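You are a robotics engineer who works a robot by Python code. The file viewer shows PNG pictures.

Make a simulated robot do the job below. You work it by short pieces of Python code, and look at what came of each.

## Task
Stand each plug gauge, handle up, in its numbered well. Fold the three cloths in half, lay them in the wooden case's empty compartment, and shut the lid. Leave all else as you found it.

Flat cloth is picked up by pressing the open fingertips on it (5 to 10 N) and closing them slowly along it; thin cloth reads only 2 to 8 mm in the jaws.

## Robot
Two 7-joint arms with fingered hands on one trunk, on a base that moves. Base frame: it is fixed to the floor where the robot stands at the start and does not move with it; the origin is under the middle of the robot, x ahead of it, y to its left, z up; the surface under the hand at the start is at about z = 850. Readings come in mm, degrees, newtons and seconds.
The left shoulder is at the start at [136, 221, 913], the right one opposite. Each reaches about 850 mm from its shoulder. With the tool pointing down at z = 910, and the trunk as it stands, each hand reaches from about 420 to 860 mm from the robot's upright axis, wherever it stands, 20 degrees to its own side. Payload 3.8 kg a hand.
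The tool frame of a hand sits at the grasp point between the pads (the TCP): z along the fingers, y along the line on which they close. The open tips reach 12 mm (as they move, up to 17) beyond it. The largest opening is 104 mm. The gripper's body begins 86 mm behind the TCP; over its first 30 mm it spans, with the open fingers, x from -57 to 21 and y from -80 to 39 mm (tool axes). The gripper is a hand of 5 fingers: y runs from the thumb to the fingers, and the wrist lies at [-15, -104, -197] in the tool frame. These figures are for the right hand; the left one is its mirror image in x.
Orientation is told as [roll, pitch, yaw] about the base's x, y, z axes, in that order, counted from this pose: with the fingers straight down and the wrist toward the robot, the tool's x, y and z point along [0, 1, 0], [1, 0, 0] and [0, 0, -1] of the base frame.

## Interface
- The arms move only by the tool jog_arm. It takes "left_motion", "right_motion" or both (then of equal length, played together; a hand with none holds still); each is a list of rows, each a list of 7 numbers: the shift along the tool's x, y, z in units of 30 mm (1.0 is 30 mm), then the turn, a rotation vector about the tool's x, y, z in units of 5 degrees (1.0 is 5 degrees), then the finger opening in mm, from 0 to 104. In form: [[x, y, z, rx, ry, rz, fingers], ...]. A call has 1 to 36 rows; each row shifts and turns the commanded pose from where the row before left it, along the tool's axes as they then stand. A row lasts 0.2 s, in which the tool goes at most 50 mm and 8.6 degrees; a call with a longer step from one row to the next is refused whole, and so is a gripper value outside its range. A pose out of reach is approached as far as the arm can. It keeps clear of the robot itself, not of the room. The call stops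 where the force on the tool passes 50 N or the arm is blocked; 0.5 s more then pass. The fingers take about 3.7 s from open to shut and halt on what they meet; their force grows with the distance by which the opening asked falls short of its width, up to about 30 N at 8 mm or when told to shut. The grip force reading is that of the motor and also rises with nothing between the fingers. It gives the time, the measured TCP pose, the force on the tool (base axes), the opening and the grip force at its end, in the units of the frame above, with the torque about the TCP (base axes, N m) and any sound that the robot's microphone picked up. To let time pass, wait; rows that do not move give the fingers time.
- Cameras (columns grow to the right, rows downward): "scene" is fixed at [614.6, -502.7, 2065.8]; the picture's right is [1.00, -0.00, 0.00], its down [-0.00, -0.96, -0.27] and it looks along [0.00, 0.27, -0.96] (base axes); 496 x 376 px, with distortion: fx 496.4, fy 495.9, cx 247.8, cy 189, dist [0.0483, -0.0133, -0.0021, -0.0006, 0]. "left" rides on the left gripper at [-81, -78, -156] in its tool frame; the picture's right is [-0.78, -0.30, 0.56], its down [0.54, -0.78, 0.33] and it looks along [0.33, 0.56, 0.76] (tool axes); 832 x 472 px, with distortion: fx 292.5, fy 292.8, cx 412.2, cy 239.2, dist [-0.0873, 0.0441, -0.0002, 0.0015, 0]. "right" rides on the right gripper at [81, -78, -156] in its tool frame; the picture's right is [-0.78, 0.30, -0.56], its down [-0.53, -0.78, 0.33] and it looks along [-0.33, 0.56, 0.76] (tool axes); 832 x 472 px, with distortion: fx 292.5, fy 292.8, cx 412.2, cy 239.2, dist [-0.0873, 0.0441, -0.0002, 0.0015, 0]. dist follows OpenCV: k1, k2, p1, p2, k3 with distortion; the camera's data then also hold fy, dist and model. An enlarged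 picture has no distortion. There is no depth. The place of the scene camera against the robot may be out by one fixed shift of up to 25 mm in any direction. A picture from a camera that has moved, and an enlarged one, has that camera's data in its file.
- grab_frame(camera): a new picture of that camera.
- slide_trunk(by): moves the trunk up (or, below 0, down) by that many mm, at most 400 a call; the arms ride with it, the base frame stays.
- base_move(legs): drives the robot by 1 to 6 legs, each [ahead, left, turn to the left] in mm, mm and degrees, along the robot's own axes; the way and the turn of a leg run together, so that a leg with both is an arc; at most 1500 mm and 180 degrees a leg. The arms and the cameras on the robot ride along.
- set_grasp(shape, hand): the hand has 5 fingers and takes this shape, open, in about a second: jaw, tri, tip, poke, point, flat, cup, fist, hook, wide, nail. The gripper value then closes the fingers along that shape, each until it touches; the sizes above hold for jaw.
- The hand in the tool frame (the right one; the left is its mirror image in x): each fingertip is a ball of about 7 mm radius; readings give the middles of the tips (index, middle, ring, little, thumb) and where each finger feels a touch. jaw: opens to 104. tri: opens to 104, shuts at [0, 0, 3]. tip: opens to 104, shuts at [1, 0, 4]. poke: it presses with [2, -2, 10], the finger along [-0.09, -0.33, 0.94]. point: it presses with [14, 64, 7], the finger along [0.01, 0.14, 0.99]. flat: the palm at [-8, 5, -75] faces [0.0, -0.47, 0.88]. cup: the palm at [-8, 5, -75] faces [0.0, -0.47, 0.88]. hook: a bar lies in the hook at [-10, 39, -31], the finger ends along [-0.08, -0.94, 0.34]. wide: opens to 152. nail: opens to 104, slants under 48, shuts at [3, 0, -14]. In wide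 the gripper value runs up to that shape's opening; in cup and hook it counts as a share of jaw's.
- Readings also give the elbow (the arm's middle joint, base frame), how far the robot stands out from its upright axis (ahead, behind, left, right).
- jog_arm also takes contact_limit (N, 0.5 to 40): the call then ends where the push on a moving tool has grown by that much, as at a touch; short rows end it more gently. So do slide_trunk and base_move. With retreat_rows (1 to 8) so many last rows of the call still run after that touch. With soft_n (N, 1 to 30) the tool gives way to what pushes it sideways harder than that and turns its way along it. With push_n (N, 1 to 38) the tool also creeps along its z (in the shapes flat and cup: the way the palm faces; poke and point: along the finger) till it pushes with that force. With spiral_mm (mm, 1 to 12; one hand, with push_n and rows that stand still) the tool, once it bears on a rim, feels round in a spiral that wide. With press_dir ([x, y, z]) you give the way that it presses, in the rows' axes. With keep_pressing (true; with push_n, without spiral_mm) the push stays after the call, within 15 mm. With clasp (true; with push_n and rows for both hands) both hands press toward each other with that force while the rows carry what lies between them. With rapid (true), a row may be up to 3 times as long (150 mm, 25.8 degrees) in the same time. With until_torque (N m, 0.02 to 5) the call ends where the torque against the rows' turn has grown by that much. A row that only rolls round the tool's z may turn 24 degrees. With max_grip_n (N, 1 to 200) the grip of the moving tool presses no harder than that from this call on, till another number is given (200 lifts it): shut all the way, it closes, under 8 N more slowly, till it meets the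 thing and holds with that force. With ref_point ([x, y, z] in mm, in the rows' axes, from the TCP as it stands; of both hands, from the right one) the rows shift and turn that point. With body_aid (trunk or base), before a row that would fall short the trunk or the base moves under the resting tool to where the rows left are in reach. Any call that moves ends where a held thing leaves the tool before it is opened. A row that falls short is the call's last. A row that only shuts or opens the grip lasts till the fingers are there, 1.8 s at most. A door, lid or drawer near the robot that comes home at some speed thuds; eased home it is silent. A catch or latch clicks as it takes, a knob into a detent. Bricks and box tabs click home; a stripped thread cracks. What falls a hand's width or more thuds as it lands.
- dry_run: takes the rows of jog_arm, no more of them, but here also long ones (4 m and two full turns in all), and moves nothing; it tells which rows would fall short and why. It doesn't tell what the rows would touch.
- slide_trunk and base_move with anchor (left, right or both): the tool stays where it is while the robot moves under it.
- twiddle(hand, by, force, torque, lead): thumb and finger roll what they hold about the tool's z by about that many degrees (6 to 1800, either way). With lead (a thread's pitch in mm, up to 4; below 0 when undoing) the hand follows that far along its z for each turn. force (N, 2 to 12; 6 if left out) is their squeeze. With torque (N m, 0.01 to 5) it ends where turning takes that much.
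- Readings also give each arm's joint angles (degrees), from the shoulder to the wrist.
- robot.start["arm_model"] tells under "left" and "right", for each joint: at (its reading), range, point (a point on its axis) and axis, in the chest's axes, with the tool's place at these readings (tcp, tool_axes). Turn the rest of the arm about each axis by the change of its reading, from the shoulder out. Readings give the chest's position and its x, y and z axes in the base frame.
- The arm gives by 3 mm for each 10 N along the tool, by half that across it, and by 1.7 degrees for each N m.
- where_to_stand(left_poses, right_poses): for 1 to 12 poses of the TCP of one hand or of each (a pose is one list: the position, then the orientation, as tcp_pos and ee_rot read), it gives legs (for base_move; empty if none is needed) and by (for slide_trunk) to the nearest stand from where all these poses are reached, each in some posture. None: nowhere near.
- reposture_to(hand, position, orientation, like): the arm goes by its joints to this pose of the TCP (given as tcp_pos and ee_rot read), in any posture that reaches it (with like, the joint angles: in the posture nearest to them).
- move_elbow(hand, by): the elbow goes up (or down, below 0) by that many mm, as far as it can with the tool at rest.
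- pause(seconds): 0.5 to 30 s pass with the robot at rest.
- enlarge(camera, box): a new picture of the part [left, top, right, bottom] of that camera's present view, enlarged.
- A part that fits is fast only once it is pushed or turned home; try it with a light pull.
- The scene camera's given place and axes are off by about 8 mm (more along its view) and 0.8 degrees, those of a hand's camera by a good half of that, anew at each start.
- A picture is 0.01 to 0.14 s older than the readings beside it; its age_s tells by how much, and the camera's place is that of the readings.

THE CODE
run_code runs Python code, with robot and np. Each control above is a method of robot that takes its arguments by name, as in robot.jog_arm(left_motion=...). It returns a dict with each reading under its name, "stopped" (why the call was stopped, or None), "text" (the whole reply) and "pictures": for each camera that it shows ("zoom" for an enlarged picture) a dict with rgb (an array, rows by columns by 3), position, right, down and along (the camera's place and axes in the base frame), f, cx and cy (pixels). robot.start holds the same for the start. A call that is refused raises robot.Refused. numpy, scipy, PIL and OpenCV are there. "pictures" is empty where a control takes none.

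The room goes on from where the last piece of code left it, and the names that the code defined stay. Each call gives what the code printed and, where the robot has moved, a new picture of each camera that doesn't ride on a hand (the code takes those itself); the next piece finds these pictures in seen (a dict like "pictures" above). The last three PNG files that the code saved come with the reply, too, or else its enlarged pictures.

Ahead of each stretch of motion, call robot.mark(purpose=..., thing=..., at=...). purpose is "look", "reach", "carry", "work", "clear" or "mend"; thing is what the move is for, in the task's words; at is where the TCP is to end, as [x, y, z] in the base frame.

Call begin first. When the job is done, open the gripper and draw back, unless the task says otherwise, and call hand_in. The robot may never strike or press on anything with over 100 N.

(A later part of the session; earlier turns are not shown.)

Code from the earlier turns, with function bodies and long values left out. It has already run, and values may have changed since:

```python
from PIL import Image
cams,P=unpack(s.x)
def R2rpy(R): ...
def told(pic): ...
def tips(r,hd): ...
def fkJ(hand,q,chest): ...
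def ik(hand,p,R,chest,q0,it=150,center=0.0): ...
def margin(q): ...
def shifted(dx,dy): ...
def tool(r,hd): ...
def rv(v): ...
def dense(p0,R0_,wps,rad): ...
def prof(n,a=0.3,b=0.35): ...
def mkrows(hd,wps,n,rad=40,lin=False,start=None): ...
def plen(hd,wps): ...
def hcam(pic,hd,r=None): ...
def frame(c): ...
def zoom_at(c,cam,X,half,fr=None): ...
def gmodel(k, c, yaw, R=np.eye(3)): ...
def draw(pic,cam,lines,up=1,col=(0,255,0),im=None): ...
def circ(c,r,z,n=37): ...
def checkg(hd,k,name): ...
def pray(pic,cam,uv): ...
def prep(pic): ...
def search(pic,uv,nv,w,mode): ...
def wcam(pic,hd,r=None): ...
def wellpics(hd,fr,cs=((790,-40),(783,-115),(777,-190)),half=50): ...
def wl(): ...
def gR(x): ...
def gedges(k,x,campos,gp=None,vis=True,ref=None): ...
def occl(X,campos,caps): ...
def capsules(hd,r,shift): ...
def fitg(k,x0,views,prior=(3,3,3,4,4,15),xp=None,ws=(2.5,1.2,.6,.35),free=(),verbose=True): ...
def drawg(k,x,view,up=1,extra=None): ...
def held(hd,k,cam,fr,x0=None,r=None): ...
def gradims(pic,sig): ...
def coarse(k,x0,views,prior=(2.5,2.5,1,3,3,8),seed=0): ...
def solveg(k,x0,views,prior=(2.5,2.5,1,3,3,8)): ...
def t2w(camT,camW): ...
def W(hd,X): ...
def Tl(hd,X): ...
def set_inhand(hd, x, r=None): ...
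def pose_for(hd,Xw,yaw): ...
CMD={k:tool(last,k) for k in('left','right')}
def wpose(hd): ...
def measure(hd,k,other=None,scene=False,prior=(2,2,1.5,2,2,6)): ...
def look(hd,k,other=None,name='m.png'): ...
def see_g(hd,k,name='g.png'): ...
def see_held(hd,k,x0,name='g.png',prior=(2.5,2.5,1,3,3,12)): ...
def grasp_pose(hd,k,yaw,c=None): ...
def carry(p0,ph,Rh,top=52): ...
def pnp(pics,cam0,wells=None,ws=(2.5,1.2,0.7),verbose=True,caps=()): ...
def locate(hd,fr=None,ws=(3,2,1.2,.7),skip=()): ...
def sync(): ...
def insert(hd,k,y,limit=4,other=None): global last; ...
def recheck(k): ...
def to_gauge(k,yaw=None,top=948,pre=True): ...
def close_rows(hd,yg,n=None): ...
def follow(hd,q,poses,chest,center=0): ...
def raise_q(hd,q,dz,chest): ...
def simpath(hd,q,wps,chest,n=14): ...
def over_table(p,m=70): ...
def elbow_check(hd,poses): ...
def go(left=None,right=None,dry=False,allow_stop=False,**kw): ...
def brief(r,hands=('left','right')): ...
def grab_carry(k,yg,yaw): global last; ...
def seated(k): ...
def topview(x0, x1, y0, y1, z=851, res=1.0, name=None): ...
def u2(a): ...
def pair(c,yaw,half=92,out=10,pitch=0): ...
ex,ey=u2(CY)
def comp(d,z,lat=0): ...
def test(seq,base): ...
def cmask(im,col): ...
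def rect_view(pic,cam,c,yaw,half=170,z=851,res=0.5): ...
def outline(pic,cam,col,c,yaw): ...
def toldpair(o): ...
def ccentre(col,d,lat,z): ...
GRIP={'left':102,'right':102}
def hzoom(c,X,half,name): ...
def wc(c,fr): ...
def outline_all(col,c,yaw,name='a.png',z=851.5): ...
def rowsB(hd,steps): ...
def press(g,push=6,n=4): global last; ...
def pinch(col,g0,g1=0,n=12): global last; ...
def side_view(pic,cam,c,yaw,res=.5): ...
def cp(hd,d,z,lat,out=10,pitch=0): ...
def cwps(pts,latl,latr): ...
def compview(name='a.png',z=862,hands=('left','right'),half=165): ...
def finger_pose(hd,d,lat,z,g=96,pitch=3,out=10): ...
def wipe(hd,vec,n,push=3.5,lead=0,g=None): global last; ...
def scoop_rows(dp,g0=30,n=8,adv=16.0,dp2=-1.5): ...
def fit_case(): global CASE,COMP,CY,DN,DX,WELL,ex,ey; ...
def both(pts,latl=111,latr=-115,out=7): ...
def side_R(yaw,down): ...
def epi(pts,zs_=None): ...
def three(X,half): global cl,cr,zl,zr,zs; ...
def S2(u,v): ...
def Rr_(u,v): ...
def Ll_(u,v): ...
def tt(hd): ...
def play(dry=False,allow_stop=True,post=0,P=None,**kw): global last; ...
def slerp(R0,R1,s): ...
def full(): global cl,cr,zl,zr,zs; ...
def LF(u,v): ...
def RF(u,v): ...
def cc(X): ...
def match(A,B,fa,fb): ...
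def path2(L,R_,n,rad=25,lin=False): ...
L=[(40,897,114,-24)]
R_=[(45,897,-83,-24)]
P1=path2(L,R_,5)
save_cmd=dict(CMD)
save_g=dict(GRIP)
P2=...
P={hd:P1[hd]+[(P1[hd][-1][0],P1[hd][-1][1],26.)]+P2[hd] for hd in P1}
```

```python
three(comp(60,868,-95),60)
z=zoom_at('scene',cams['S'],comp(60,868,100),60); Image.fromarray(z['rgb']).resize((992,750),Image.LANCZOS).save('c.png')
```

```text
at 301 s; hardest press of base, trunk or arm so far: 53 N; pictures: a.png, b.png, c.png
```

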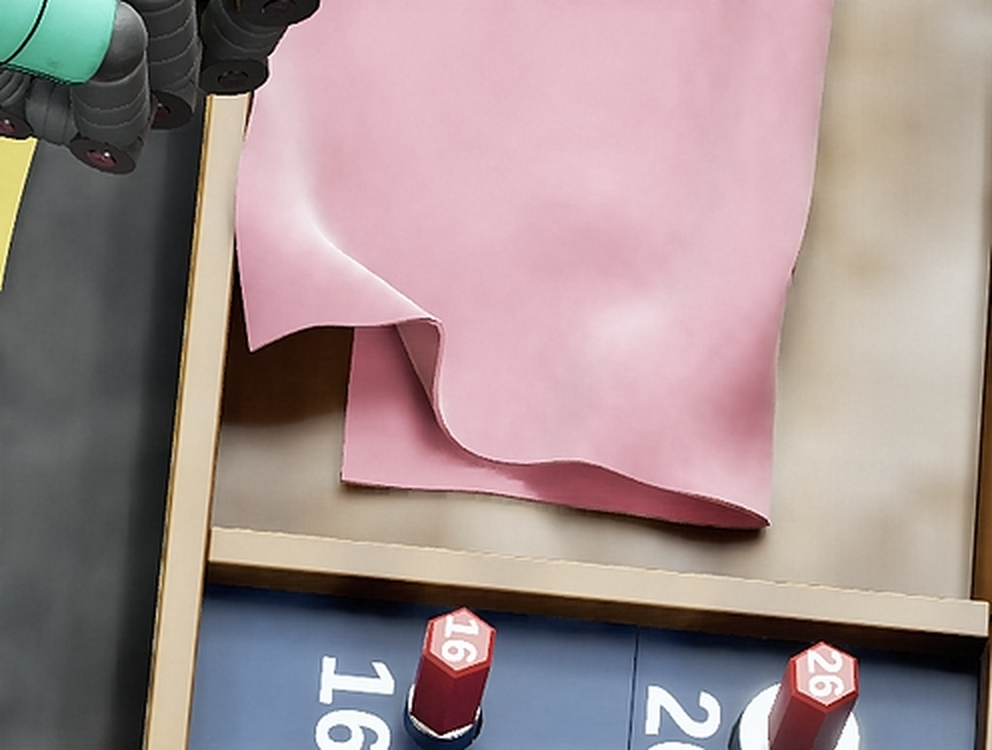

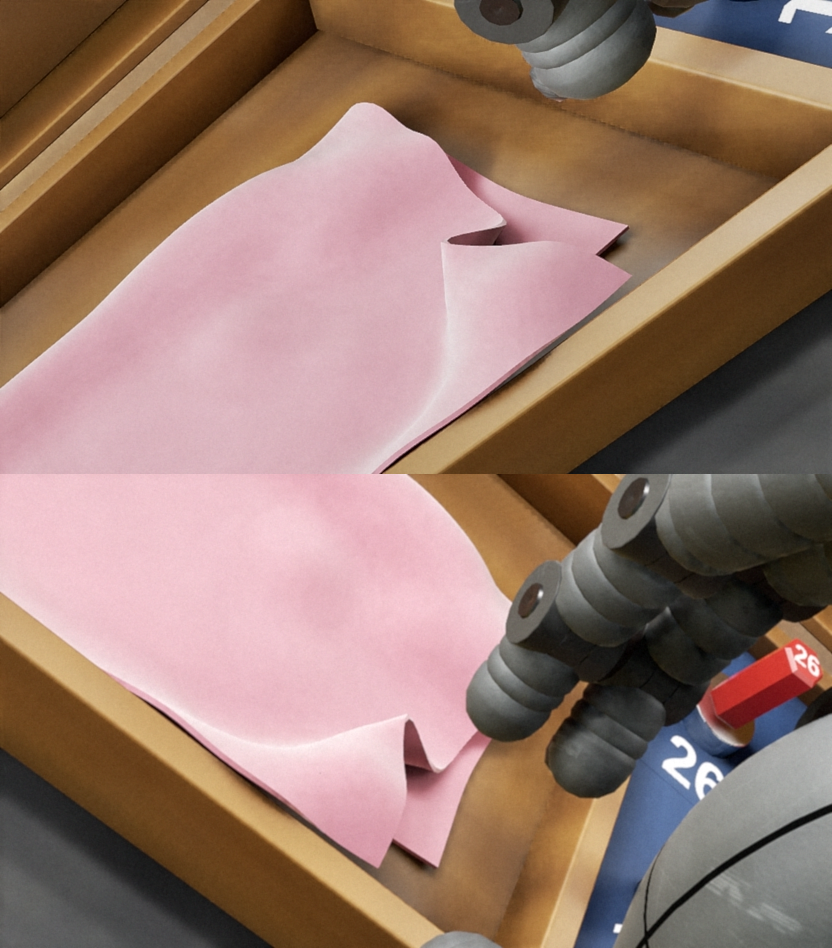

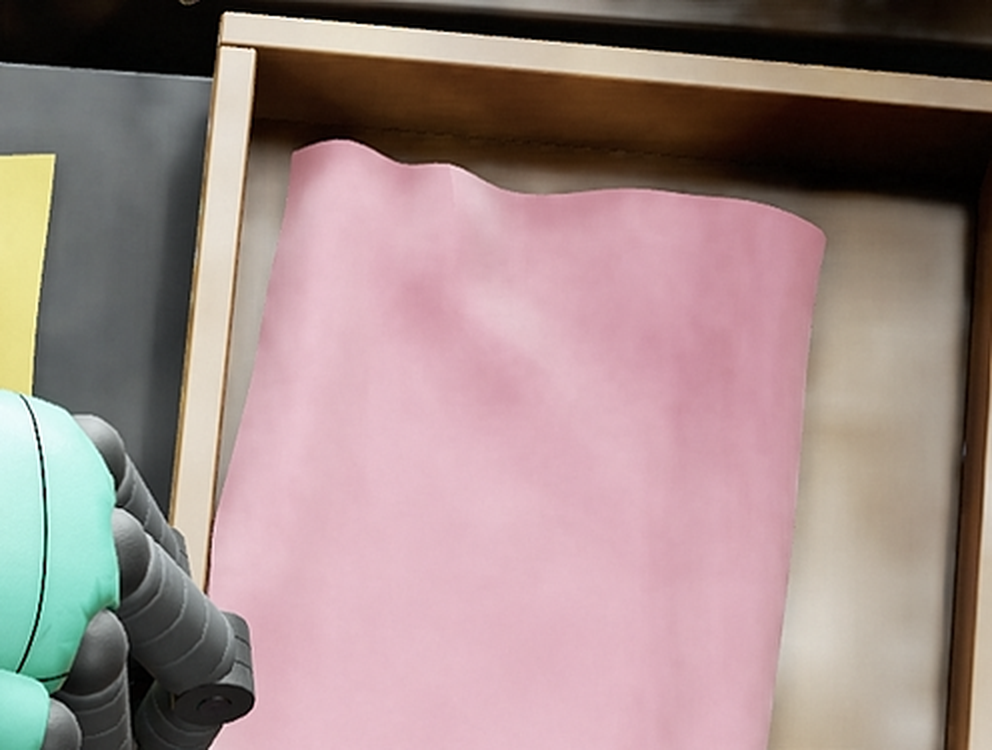

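```python
sync()
L=[(20,950,104,-6,72),(66,915,100,-2,72),(66,884,100,-2,72)]; R_=[(20,950,-85,-6,72),(66,915,-85,-2,72),(66,884,-85,-2,72)]
P=path2(L,R_,11); play(P=P,dry=True)
robot.mark(purpose='mend',thing='pink cloth',at=[float(v) for v in P['right'][-1][0]])
play(P=P)
last=robot.jog_arm(left_motion=[[0]*6+[72]]*4,right_motion=[[0]*6+[72]]*4,push_n=4); sync(); brief(last)
for hd in('left','right'): print(hd,cc(W(hd,CMD[hd][0])),[cc(W(hd,t)).tolist() for t in tips(last,hd)[[0,1,4]]],last[hd+'_wrist_torque'])
compview('a.png',z=864); full()
```

```text
max step 23.1 mm 1.4 deg
['every row is in reach']
  sim left elbow min over table 9999 margin 21 err 0.2 end elbow [517. 556. 958.] [123.  35. -72.  93.  69. -84.  43.]
  sim right elbow min over table 987 margin 19 err 0.2 end elbow [ 493. -198.  987.] [132.  41. -83. 100.  72. -84.  58.]
t 303.3 stopped: None
  left [796.4, 266.2, 887.2] [0.1, -2.1, -13.2] F [0.3, 0.0, 0.3] w 70.1 gf 0.0 elb [517.0, 555.9, 956.1] q [123, 35, -72, 93, 69, -84, 44] touch []
  right [779.6, 80.7, 884.8] [-0.4, -1.9, 0.6] F [-0.5, -0.2, 0.1] w 72.7 gf 0.0 elb [494.2, -196.9, 985.1] q [132, 41, -82, 100, 71, -85, 58] touch []
t 304.4 stopped: None
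  left [797.0, 266.1, 881.1] [0.1, -2.1, -13.2] F [0.4, 0.1, 0.1] w 70.1 gf 0.0 elb [517.0, 557.1, 952.8] q [122, 35, -72, 94, 69, -83, 44] touch []
  right [780.4, 80.8, 877.7] [-0.4, -1.9, 0.6] F [-0.5, -0.1, 0.8] w 72.7 gf 0.0 elb [493.8, -198.1, 981.9] q [131, 41, -83, 100, 71, -85, 58] touch []
left [ 65.9  99.6 877.2] [[107.0, 85.0, 874.8], [110.1, 103.7, 875.0], [22.5, 104.6, 873.2]] [-0.01, 0.07, -0.03]
right [ 66.8 -84.  877.9] [[109.0, -69.7, 875.0], [111.3, -87.5, 876.1], [22.9, -89.8, 873.8]] [0.01, -0.04, 0.01]
at 304 s; hardest press of base, trunk or arm so far: 53 N; pictures: scene, a.png, b.png
```

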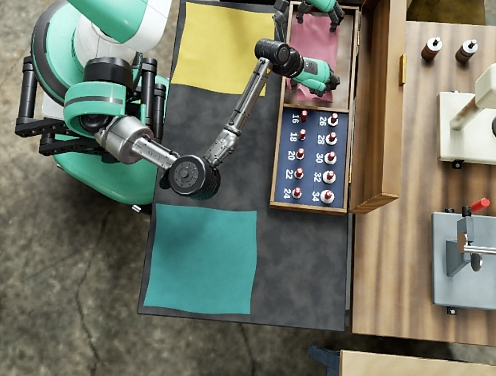

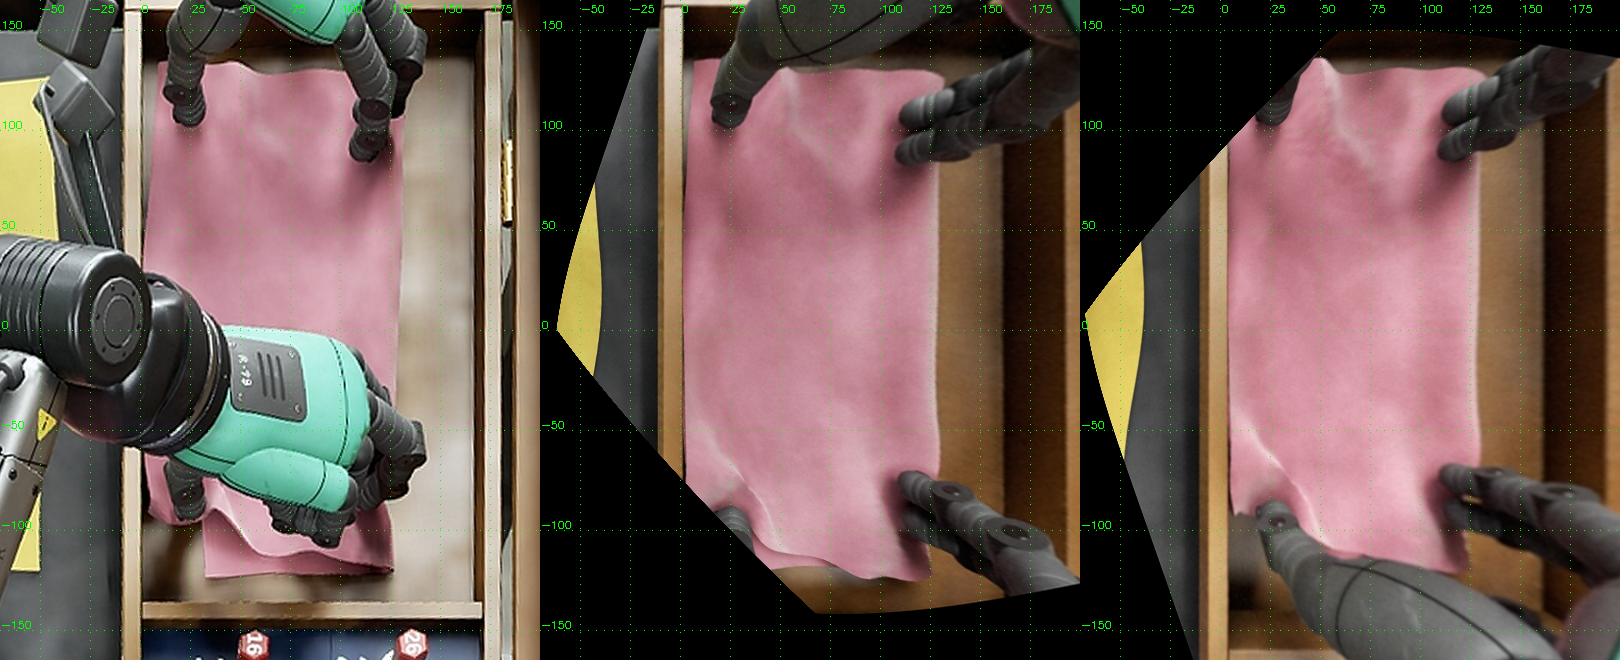

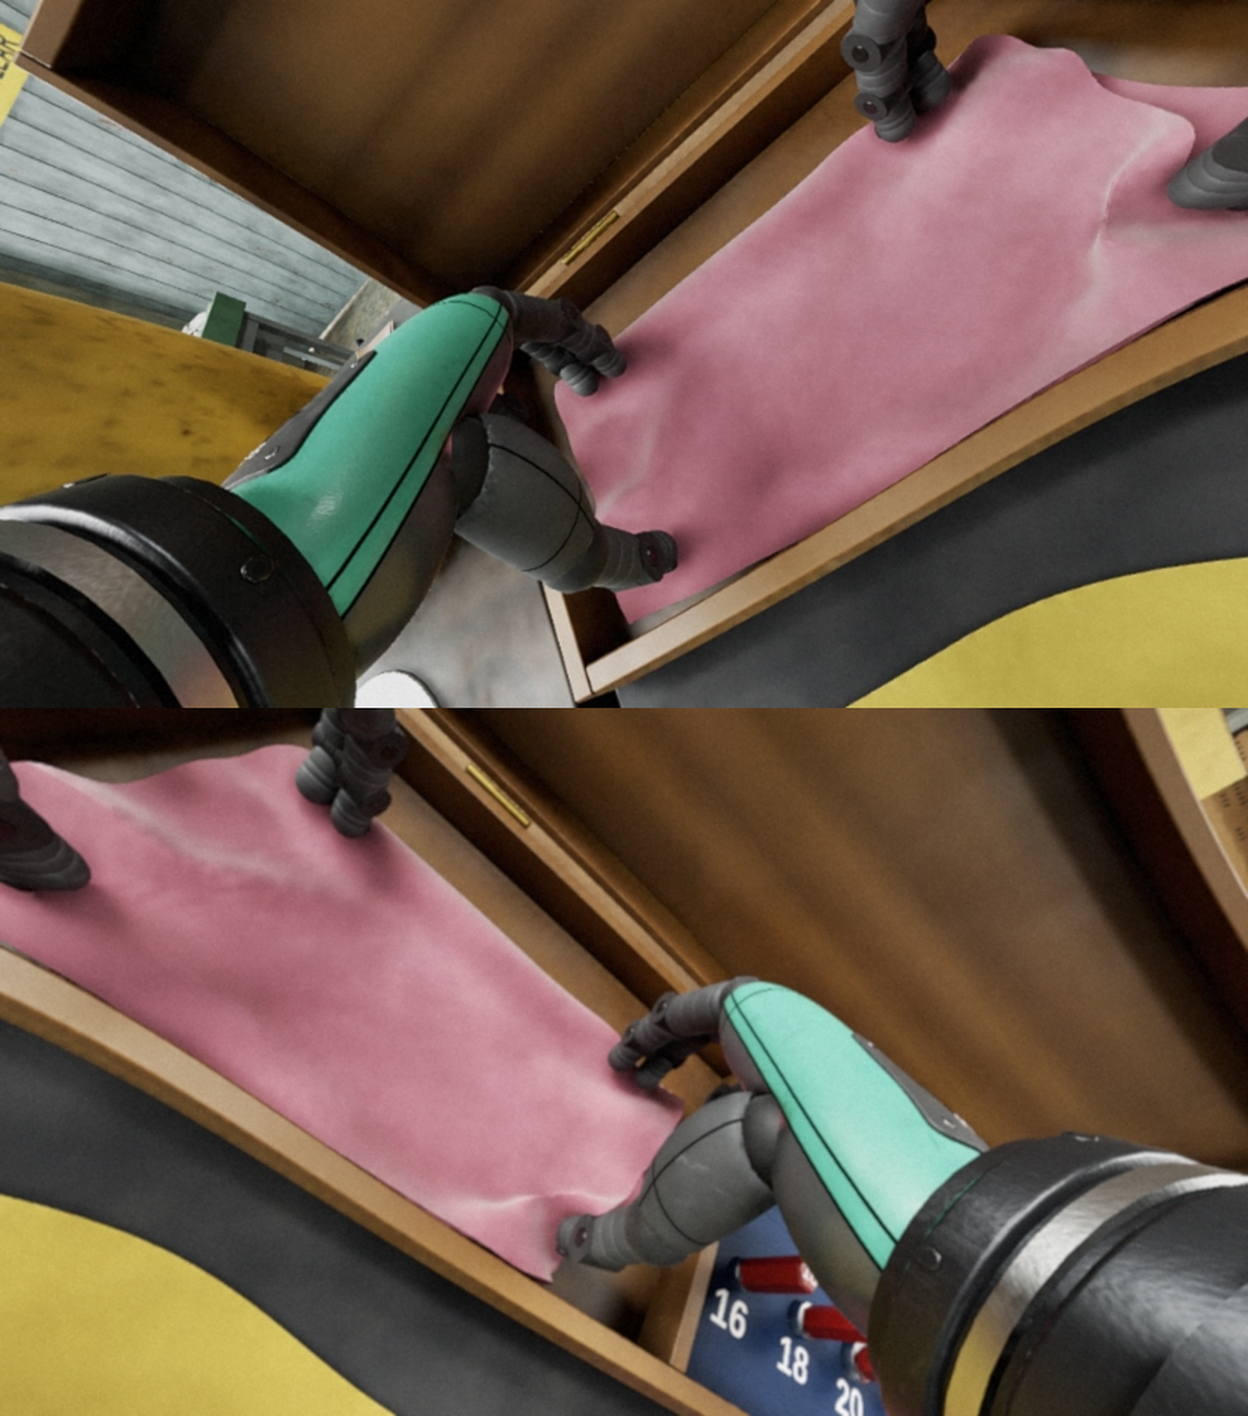

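```python
sync(); robot.mark(purpose='mend',thing='pink cloth',at=[float(v) for v in CMD['right'][0]+36*ex])
a={}
for hd,dd in(('left',33),('right',37)):
    a[hd+'_motion']=[[0]*6+[72]]*5+rowsB(hd,[(dd*ex/6,72)]*6)
last=robot.jog_arm(**a,push_n=4); sync(); brief(last)
for hd in('left','right'): print(hd,cc(W(hd,CMD[hd][0])),[cc(W(hd,t)).tolist() for t in tips(last,hd)[[0,1,4]]],last[hd+'_wrist_torque'])
compview('a.png',z=864); full()
```

```text
t 307.1 stopped: None
  left [829.0, 263.3, 878.3] [0.0, -1.9, -13.2] F [-0.5, -0.1, 3.8] w 60.7 gf 1.4 elb [527.0, 537.1, 951.8] q [122, 30, -72, 84, 68, -81, 39] touch []
  right [816.1, 76.7, 873.5] [-0.5, -1.7, 0.7] F [-1.4, 0.0, 3.1] w 69.9 gf 0.1 elb [506.1, -183.1, 978.1] q [130, 37, -83, 91, 70, -82, 53] touch []
left [ 98.  100.4 874.2] [[132.8, 88.6, 871.5], [135.2, 104.9, 871.5], [58.2, 104.8, 870.6]] [0.03, 0.21, -0.01]
right [102.8 -83.9 873.8] [[144.3, -69.8, 872.6], [147.3, -87.4, 871.8], [58.4, -89.8, 869.5]] [0.02, 0.05, 0.01]
at 307 s; hardest press of base, trunk or arm so far: 53 N; pictures: scene, a.png, b.png
```

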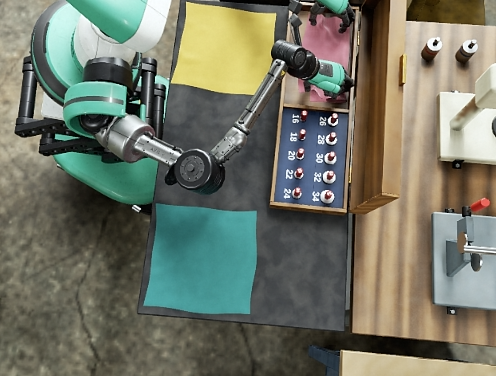

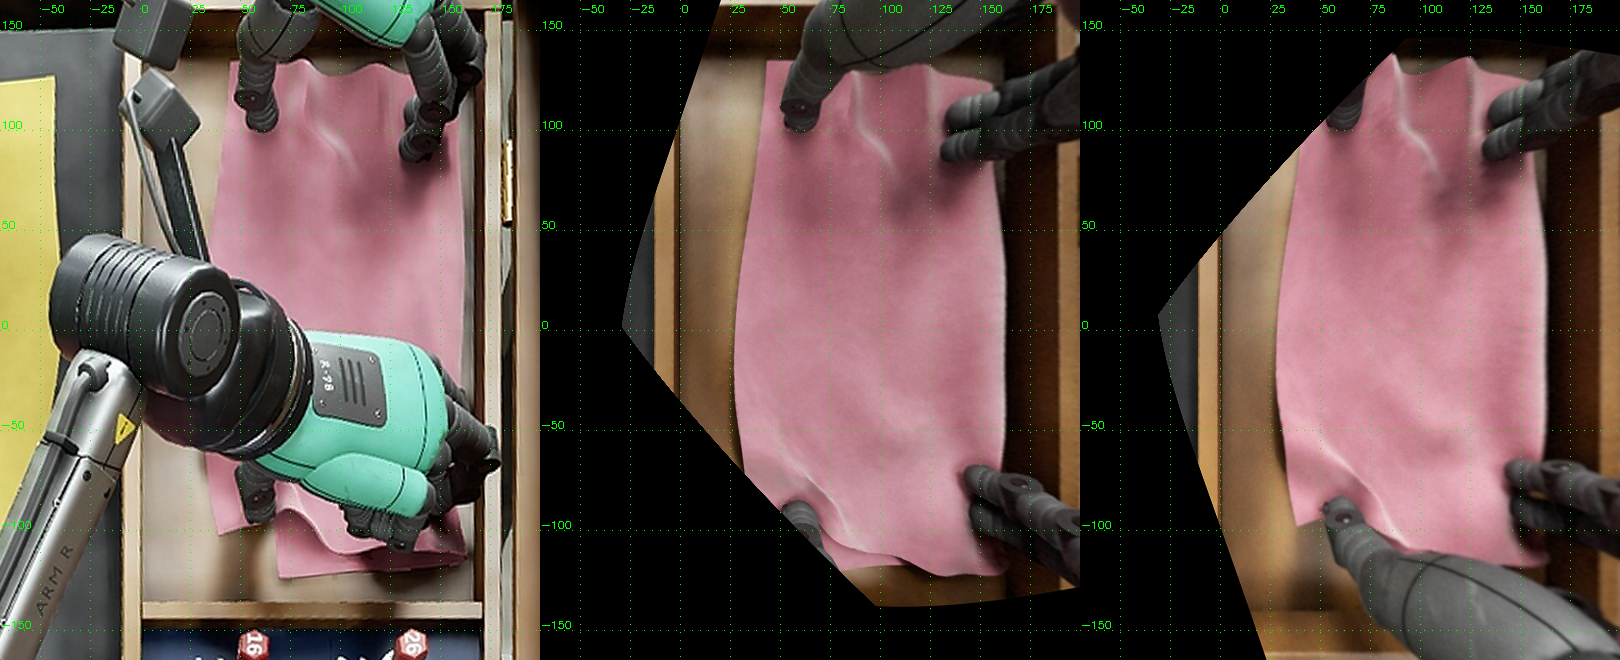

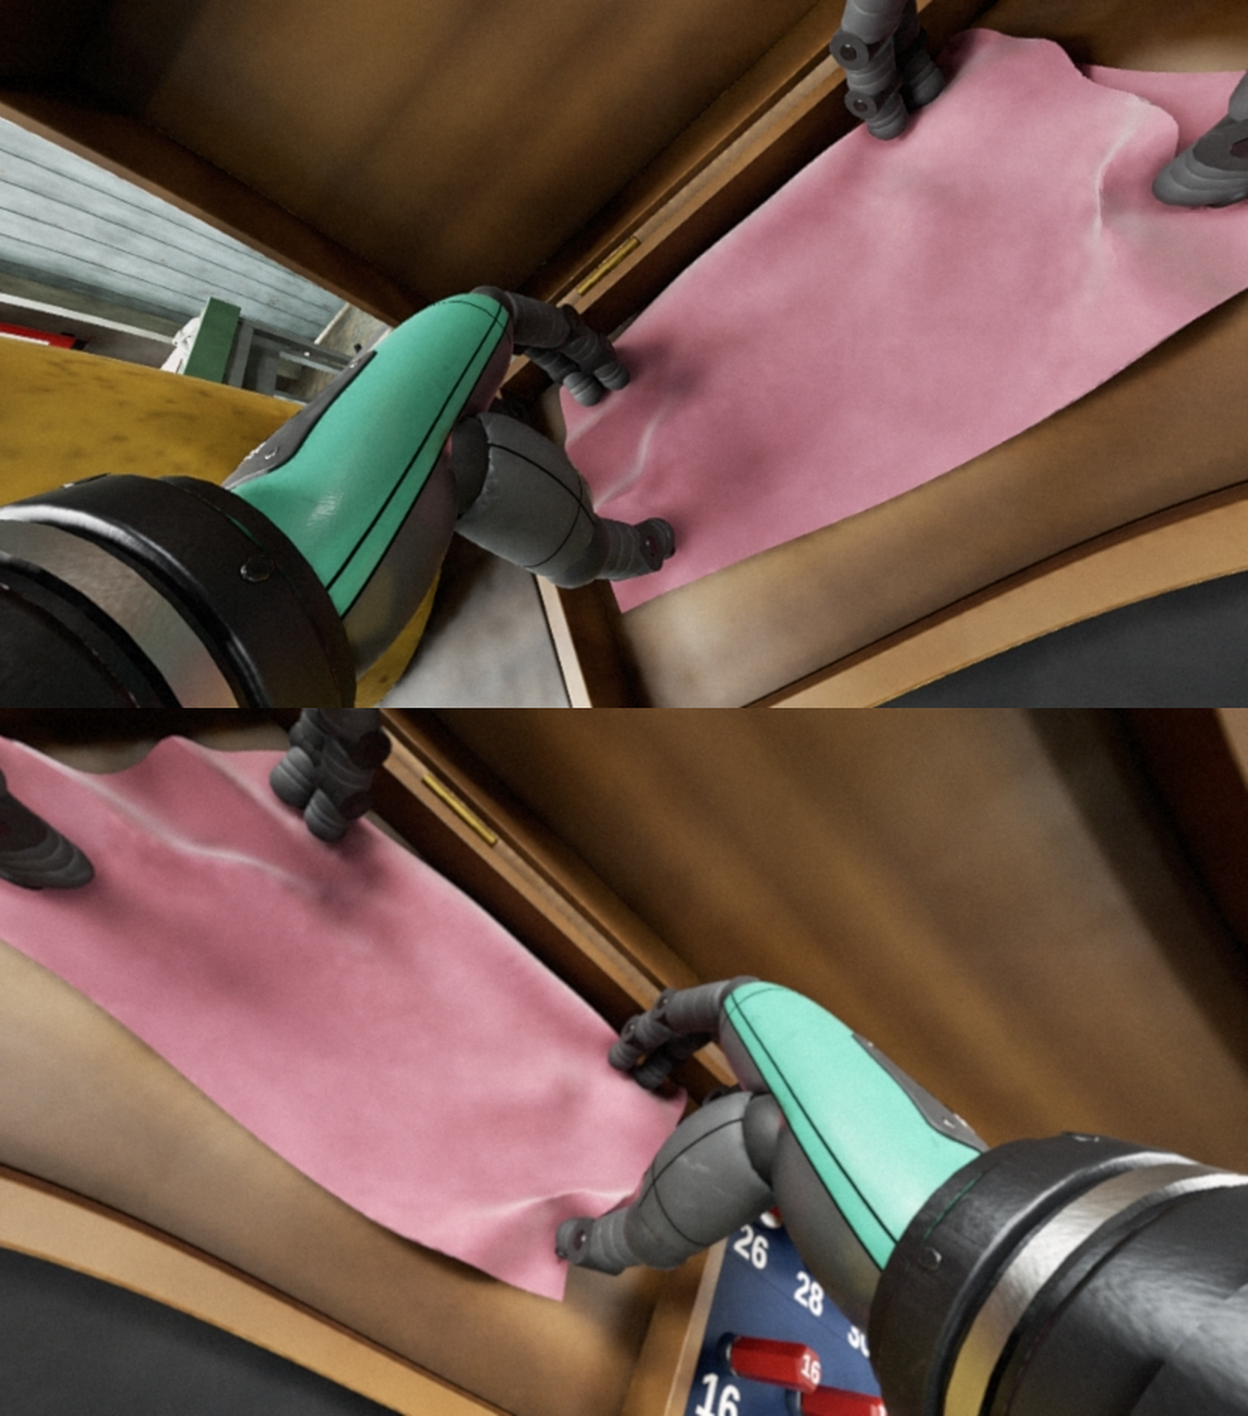

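```python
sync(); GRIP['left']=GRIP['right']=72
L=[(97,893,102,-2,72),(75,900,107,-3,24),(52,890,110,-4,24)]; R_=[(102,893,-84,-2,72),(75,900,-82,-2,24),(46,890,-80,-2,24)]
P=path2(L,R_,8)
robot.mark(purpose='reach',thing='pink cloth',at=[float(v) for v in P['right'][-1][0]])
play(P=P,post=2)
def tipsc():
    for hd in('left','right'): print(hd,cc(W(hd,np.array(last[hd+'_tcp_pos']))),[cc(W(hd,t)).tolist() for t in tips(last,hd)[[0,1,4]]],last[hd+'_wrist_torque'])
tipsc(); compview('a.png',z=862); full()
```

```text
t 309.4 stopped: None
  left [785.4, 277.5, 890.7] [0.6, -4.0, -13.1] F [0.4, 0.0, 0.3] w 22.8 gf 0.1 elb [509.1, 571.1, 950.0] q [122, 38, -70, 98, 68, -85, 45] touch []
  right [761.7, 87.6, 888.6] [0.0, -2.2, 0.6] F [-0.4, -0.4, 0.2] w 22.9 gf 0.2 elb [492.0, -201.1, 985.0] q [132, 42, -81, 103, 71, -87, 60] touch []
left [ 53.2 109.6 887.3] [[72.3, 99.9, 884.5], [73.4, 115.9, 885.1], [33.1, 111.9, 882.8]] [0.0, 0.07, -0.02]
right [ 47.4 -79.4 889.1] [[66.1, -68.0, 886.5], [67.3, -85.1, 885.7], [28.9, -81.9, 885.3]] [0.06, -0.03, 0.03]
at 309 s; hardest press of base, trunk or arm so far: 53 N; pictures: scene, a.png, b.png
```

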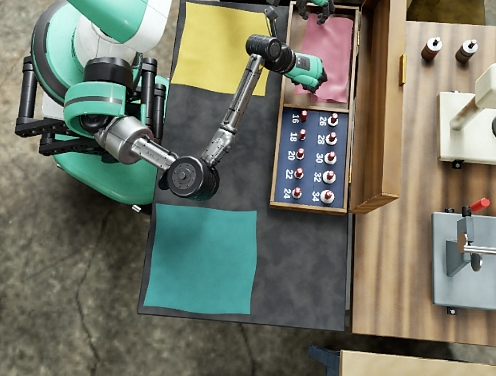

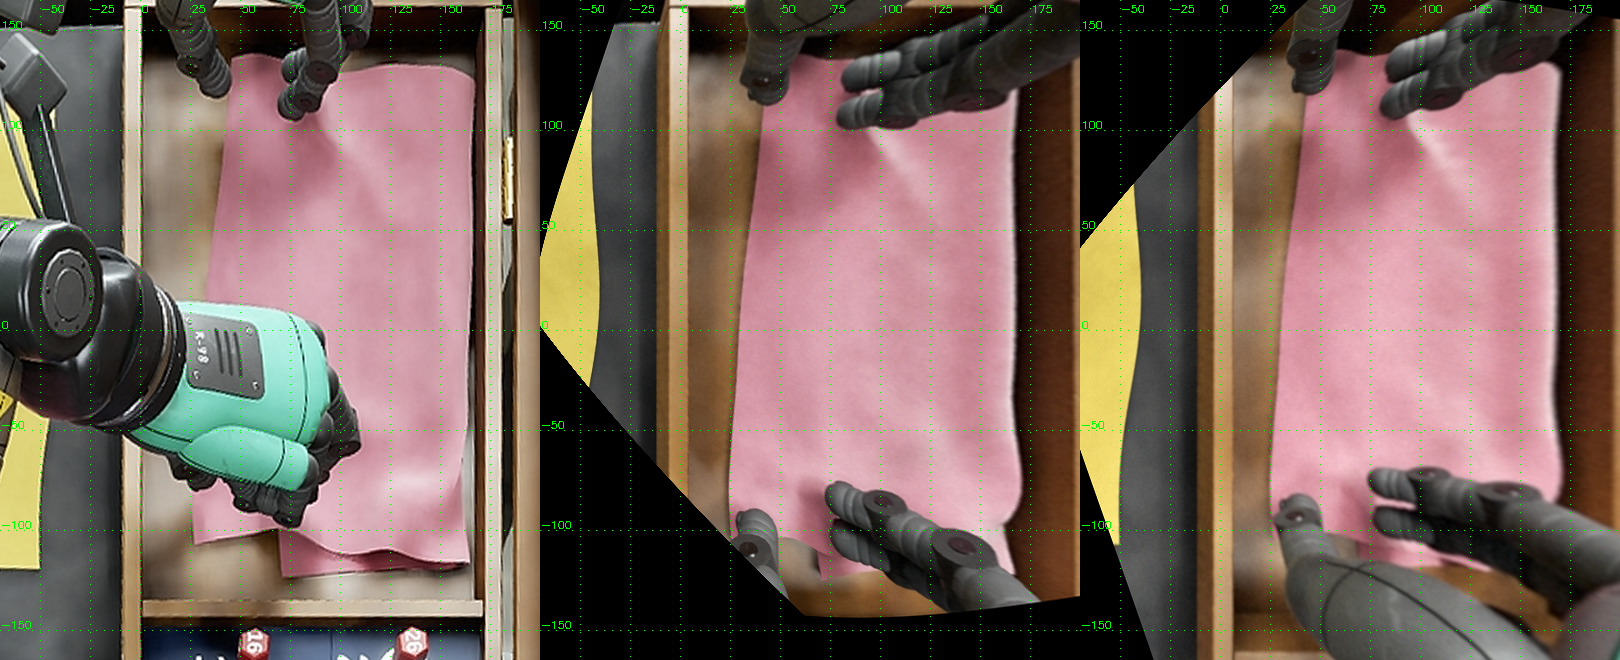

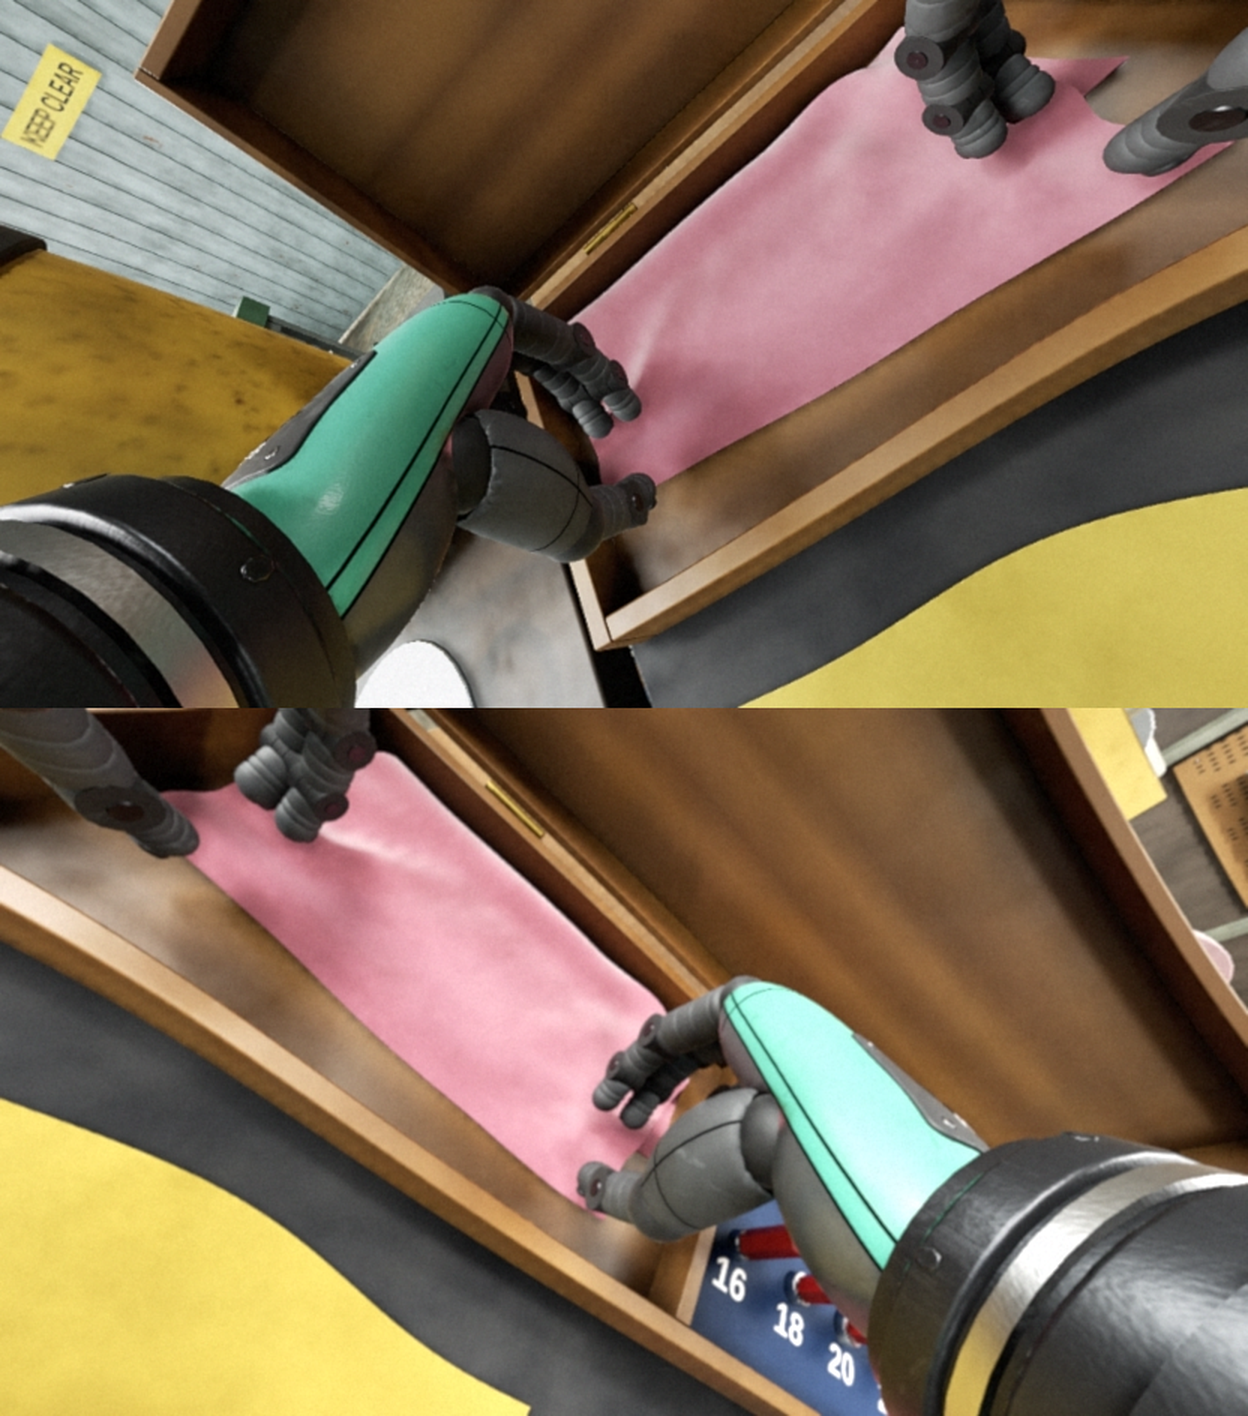

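```python
sync()
P=path2([(52,877,110,-4,24)],[(39,877,-82,-2,24)],3)
robot.mark(purpose='reach',thing='pink cloth',at=[float(v) for v in P['right'][-1][0]])
play(P=P)
last=robot.jog_arm(left_motion=[[0]*6+[24]]*5,right_motion=[[0]*6+[24]]*5,push_n=5); sync(); brief(last); tipsc()
z1,c1=hzoom('left',W('left',CMD['left'][0]),35,None); z2,c2=hzoom('right',W('left',CMD['left'][0]),35,None)
z3,c3=hzoom('left',W('right',CMD['right'][0]),35,None); z4,c4=hzoom('right',W('right',CMD['right'][0]),35,None)
def quad(half=35):
    ims=[[hzoom(c,W(h_,np.array(last[h_+'_tcp_pos'])),half,None)[0]['rgb'] for c in('left','right')] for h_ in('left','right')]
    Image.fromarray(np.vstack([np.hstack(r_) for r_ in ims])).save('a.png')
quad()
```

```text
t 310.3 stopped: None
  left [783.6, 277.7, 880.4] [0.5, -4.1, -13.1] F [0.3, -0.1, 0.2] w 23.1 gf 0.0 elb [508.0, 573.9, 944.8] q [120, 39, -70, 100, 67, -84, 45] touch []
  right [754.1, 87.0, 878.0] [0.1, -2.3, 1.1] F [-0.7, -0.2, 0.0] w 23.8 gf 0.1 elb [488.1, -207.0, 979.0] q [131, 43, -81, 106, 71, -86, 61] touch []
t 311.6 stopped: None
  left [783.9, 277.6, 877.8] [0.5, -4.1, -13.1] F [0.6, 0.2, 5.2] w 23.5 gf 0.0 elb [507.9, 574.1, 942.8] q [120, 39, -70, 100, 66, -84, 45] touch [0, 0, 0, 0, 1]
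  right [753.9, 86.9, 872.7] [0.1, -2.4, 1.1] F [-0.5, -0.4, 5.6] w 24.2 gf 0.1 elb [487.9, -208.1, 977.1] q [130, 43, -81, 107, 70, -86, 62] touch [0, 0, 0, 0, 1]
left [ 51.6 109.5 874.4] [[70.7, 99.8, 871.7], [71.8, 115.8, 872.2], [32.2, 111.7, 869.9]] [0.0, 0.15, -0.02]
right [ 39.8 -81.  873.2] [[58.4, -69.5, 870.6], [59.7, -86.6, 869.9], [21.3, -83.4, 869.4]] [0.03, 0.04, 0.0]
at 317 s; hardest press of base, trunk or arm so far: 53 N; pictures: scene, a.png
```

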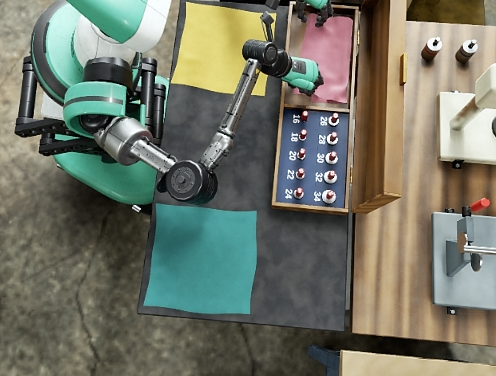

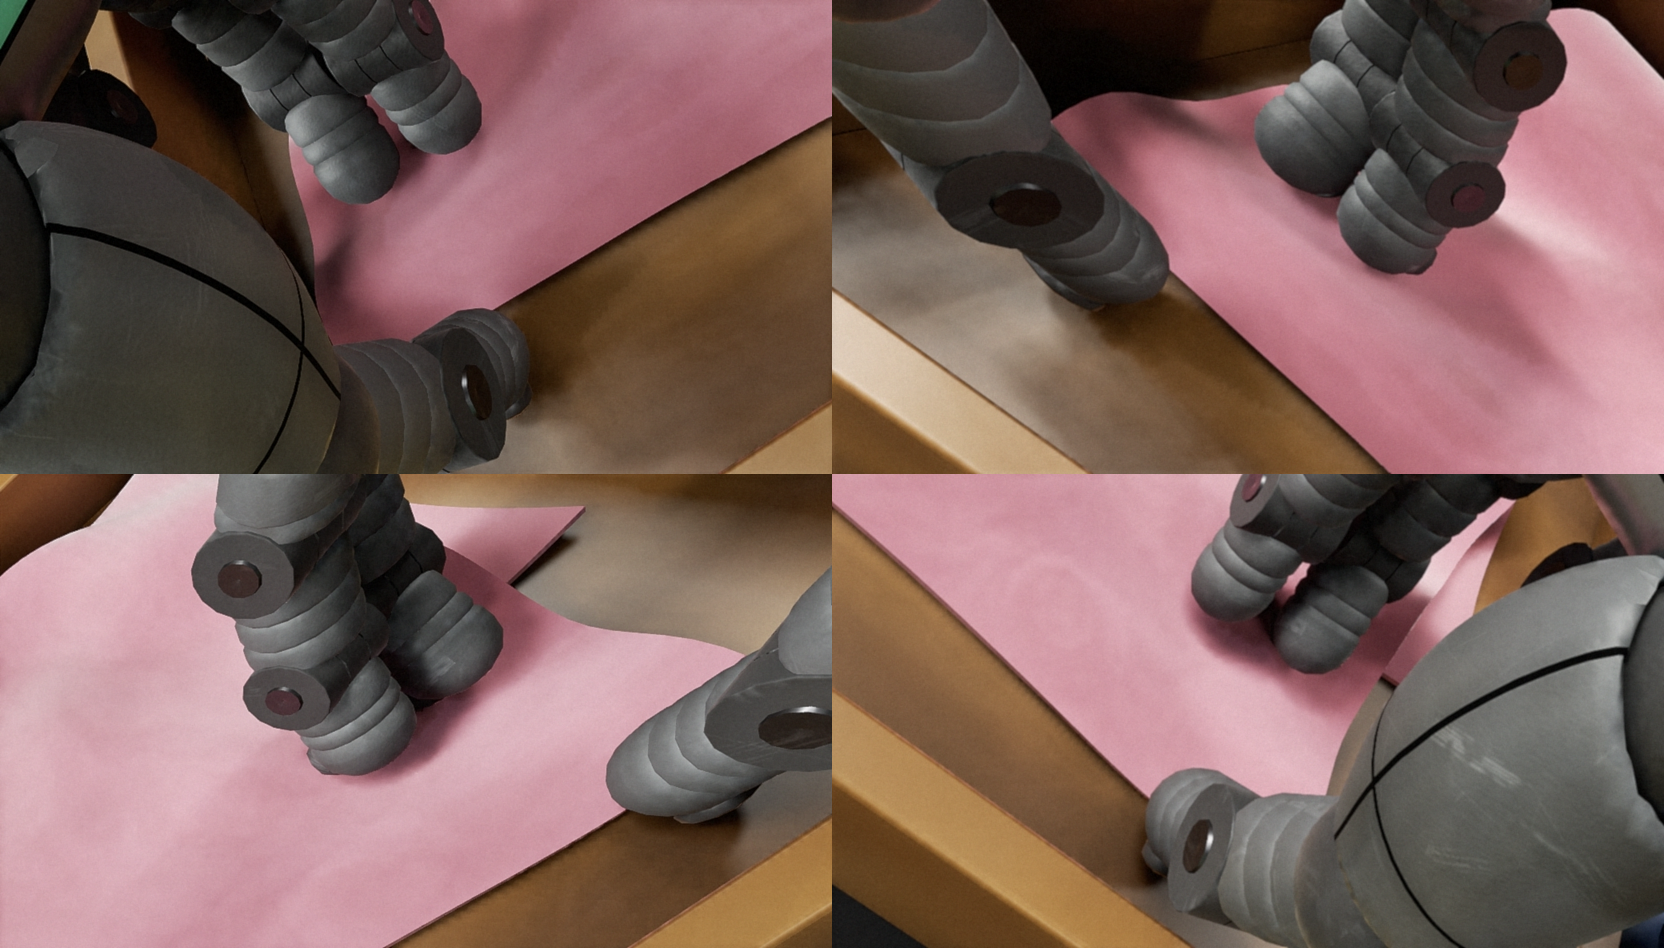

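```python
robot.mark(purpose='reach',thing='pink cloth',at=[float(v) for v in CMD['right'][0]+12*ex])
T0={'left':0.07,'right':-0.035}
def balance(g,dp,push=5,maxit=3):
    global last
    for it in range(maxit):
        last=robot.jog_arm(**{hd+'_motion':[[0,0,0,dp[hd]/5,0,0,g],[0]*6+[g],[0]*6+[g]] for hd in dp},push_n=push); sync()
        ar={hd:(last[hd+'_wrist_torque'][1]-T0[hd])/max(2,last[hd+'_force'][2] if hd+'_force' in last else push)*1000 for hd in dp}
        print('lever toward thumb',{k:round(v) for k,v in ar.items()},[last[hd+'_touch'] if hd+'_touch' in last else None for hd in dp])
        dp={hd:(1.5 if ar[hd]>9 else 0.) for hd in dp}
        if not any(dp.values()): break
print([k for k in last if k.startswith('left')])
balance(24,{'left':2.5,'right':2.0}); brief(last); tipsc()
```

```text
['left_tcp_pos', 'left_ee_rot', 'left_contact_force', 'left_mean force', 'left_wrist_torque', 'left_width', 'left_finger_force', 'left_shape', 'left_fingertips', 'left_touch', 'left_joint angles', 'left_elbow', "left joints allow a turn about the tool's z of"]
lever toward thumb {'left': -8, 'right': -27} [[None, None, None, None, [-3.8, -23.4, 12.3]], None]
t 318.1 stopped: None
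  left [783.8, 277.9, 877.6] [0.6, -1.9, -13.1] F [0.4, 0.4, 4.9] w 23.7 gf 0.0 elb [510.9, 569.2, 945.1] q [120, 37, -70, 98, 68, -85, 44] touch [0, 0, 0, 0, 1]
  right [754.3, 86.5, 872.9] [0.0, -0.5, 1.0] F [0.9, -0.4, 5.3] w 23.8 gf 0.1 elb [490.9, -204.2, 977.0] q [130, 42, -81, 105, 72, -87, 60] touch []
left [ 51.4 109.8 874.2] [[69.2, 99.0, 870.3], [71.6, 116.1, 871.3], [31.6, 112.8, 871.2]] [-0.04, 0.03, 0.02]
right [ 40.2 -81.3 873.4] [[58.7, -69.9, 870.1], [60.0, -87.0, 869.5], [20.6, -84.2, 869.8]] [0.05, -0.17, -0.01]
at 318 s; hardest press of base, trunk or arm so far: 53 N; pictures: scene
```

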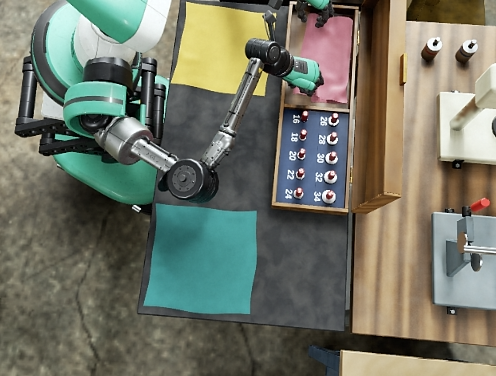

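```python
last=robot.jog_arm(left_motion=scoop_rows(0,24,7,12,-1.2),right_motion=scoop_rows(-0.8,24,7,12,-1.2),push_n=5,max_grip_n=12); sync(); GRIP['left']=GRIP['right']=0
brief(last); tipsc(); print(tt('left'),tt('right')); quad()
```

```text
t 320.6 stopped: None
  left [794.9, 275.0, 876.7] [0.6, -3.0, -13.1] F [-0.5, -0.6, 4.9] w 9.9 gf 11.9 elb [513.8, 563.9, 943.9] q [120, 36, -70, 96, 67, -84, 43] touch []
  right [764.7, 87.1, 871.2] [-0.2, -2.1, 1.2] F [-1.7, -0.6, 5.0] w 11.1 gf 12.3 elb [492.9, -202.0, 975.1] q [129, 42, -81, 104, 70, -86, 60] touch []
left [ 62.8 108.2 873.2] [[70.6, 98.7, 870.7], [72.0, 115.8, 872.4], [56.1, 108.3, 871.9]] [-0.08, 0.04, -0.04]
right [ 50.5 -79.5 871.8] [[59.6, -69.8, 869.4], [60.6, -86.3, 869.7], [45.2, -79.1, 871.4]] [0.06, -0.09, 0.01]
[[-8.5, 8.7, 2.9], [8.6, 8.2, 1.3], [-0.6, -6.7, 1.0]] [[8.4, 10.2, 2.7], [-8.1, 9.0, 2.5], [1.2, -5.2, 0.1]]
at 321 s; hardest press of base, trunk or arm so far: 53 N; pictures: scene, a.png
```

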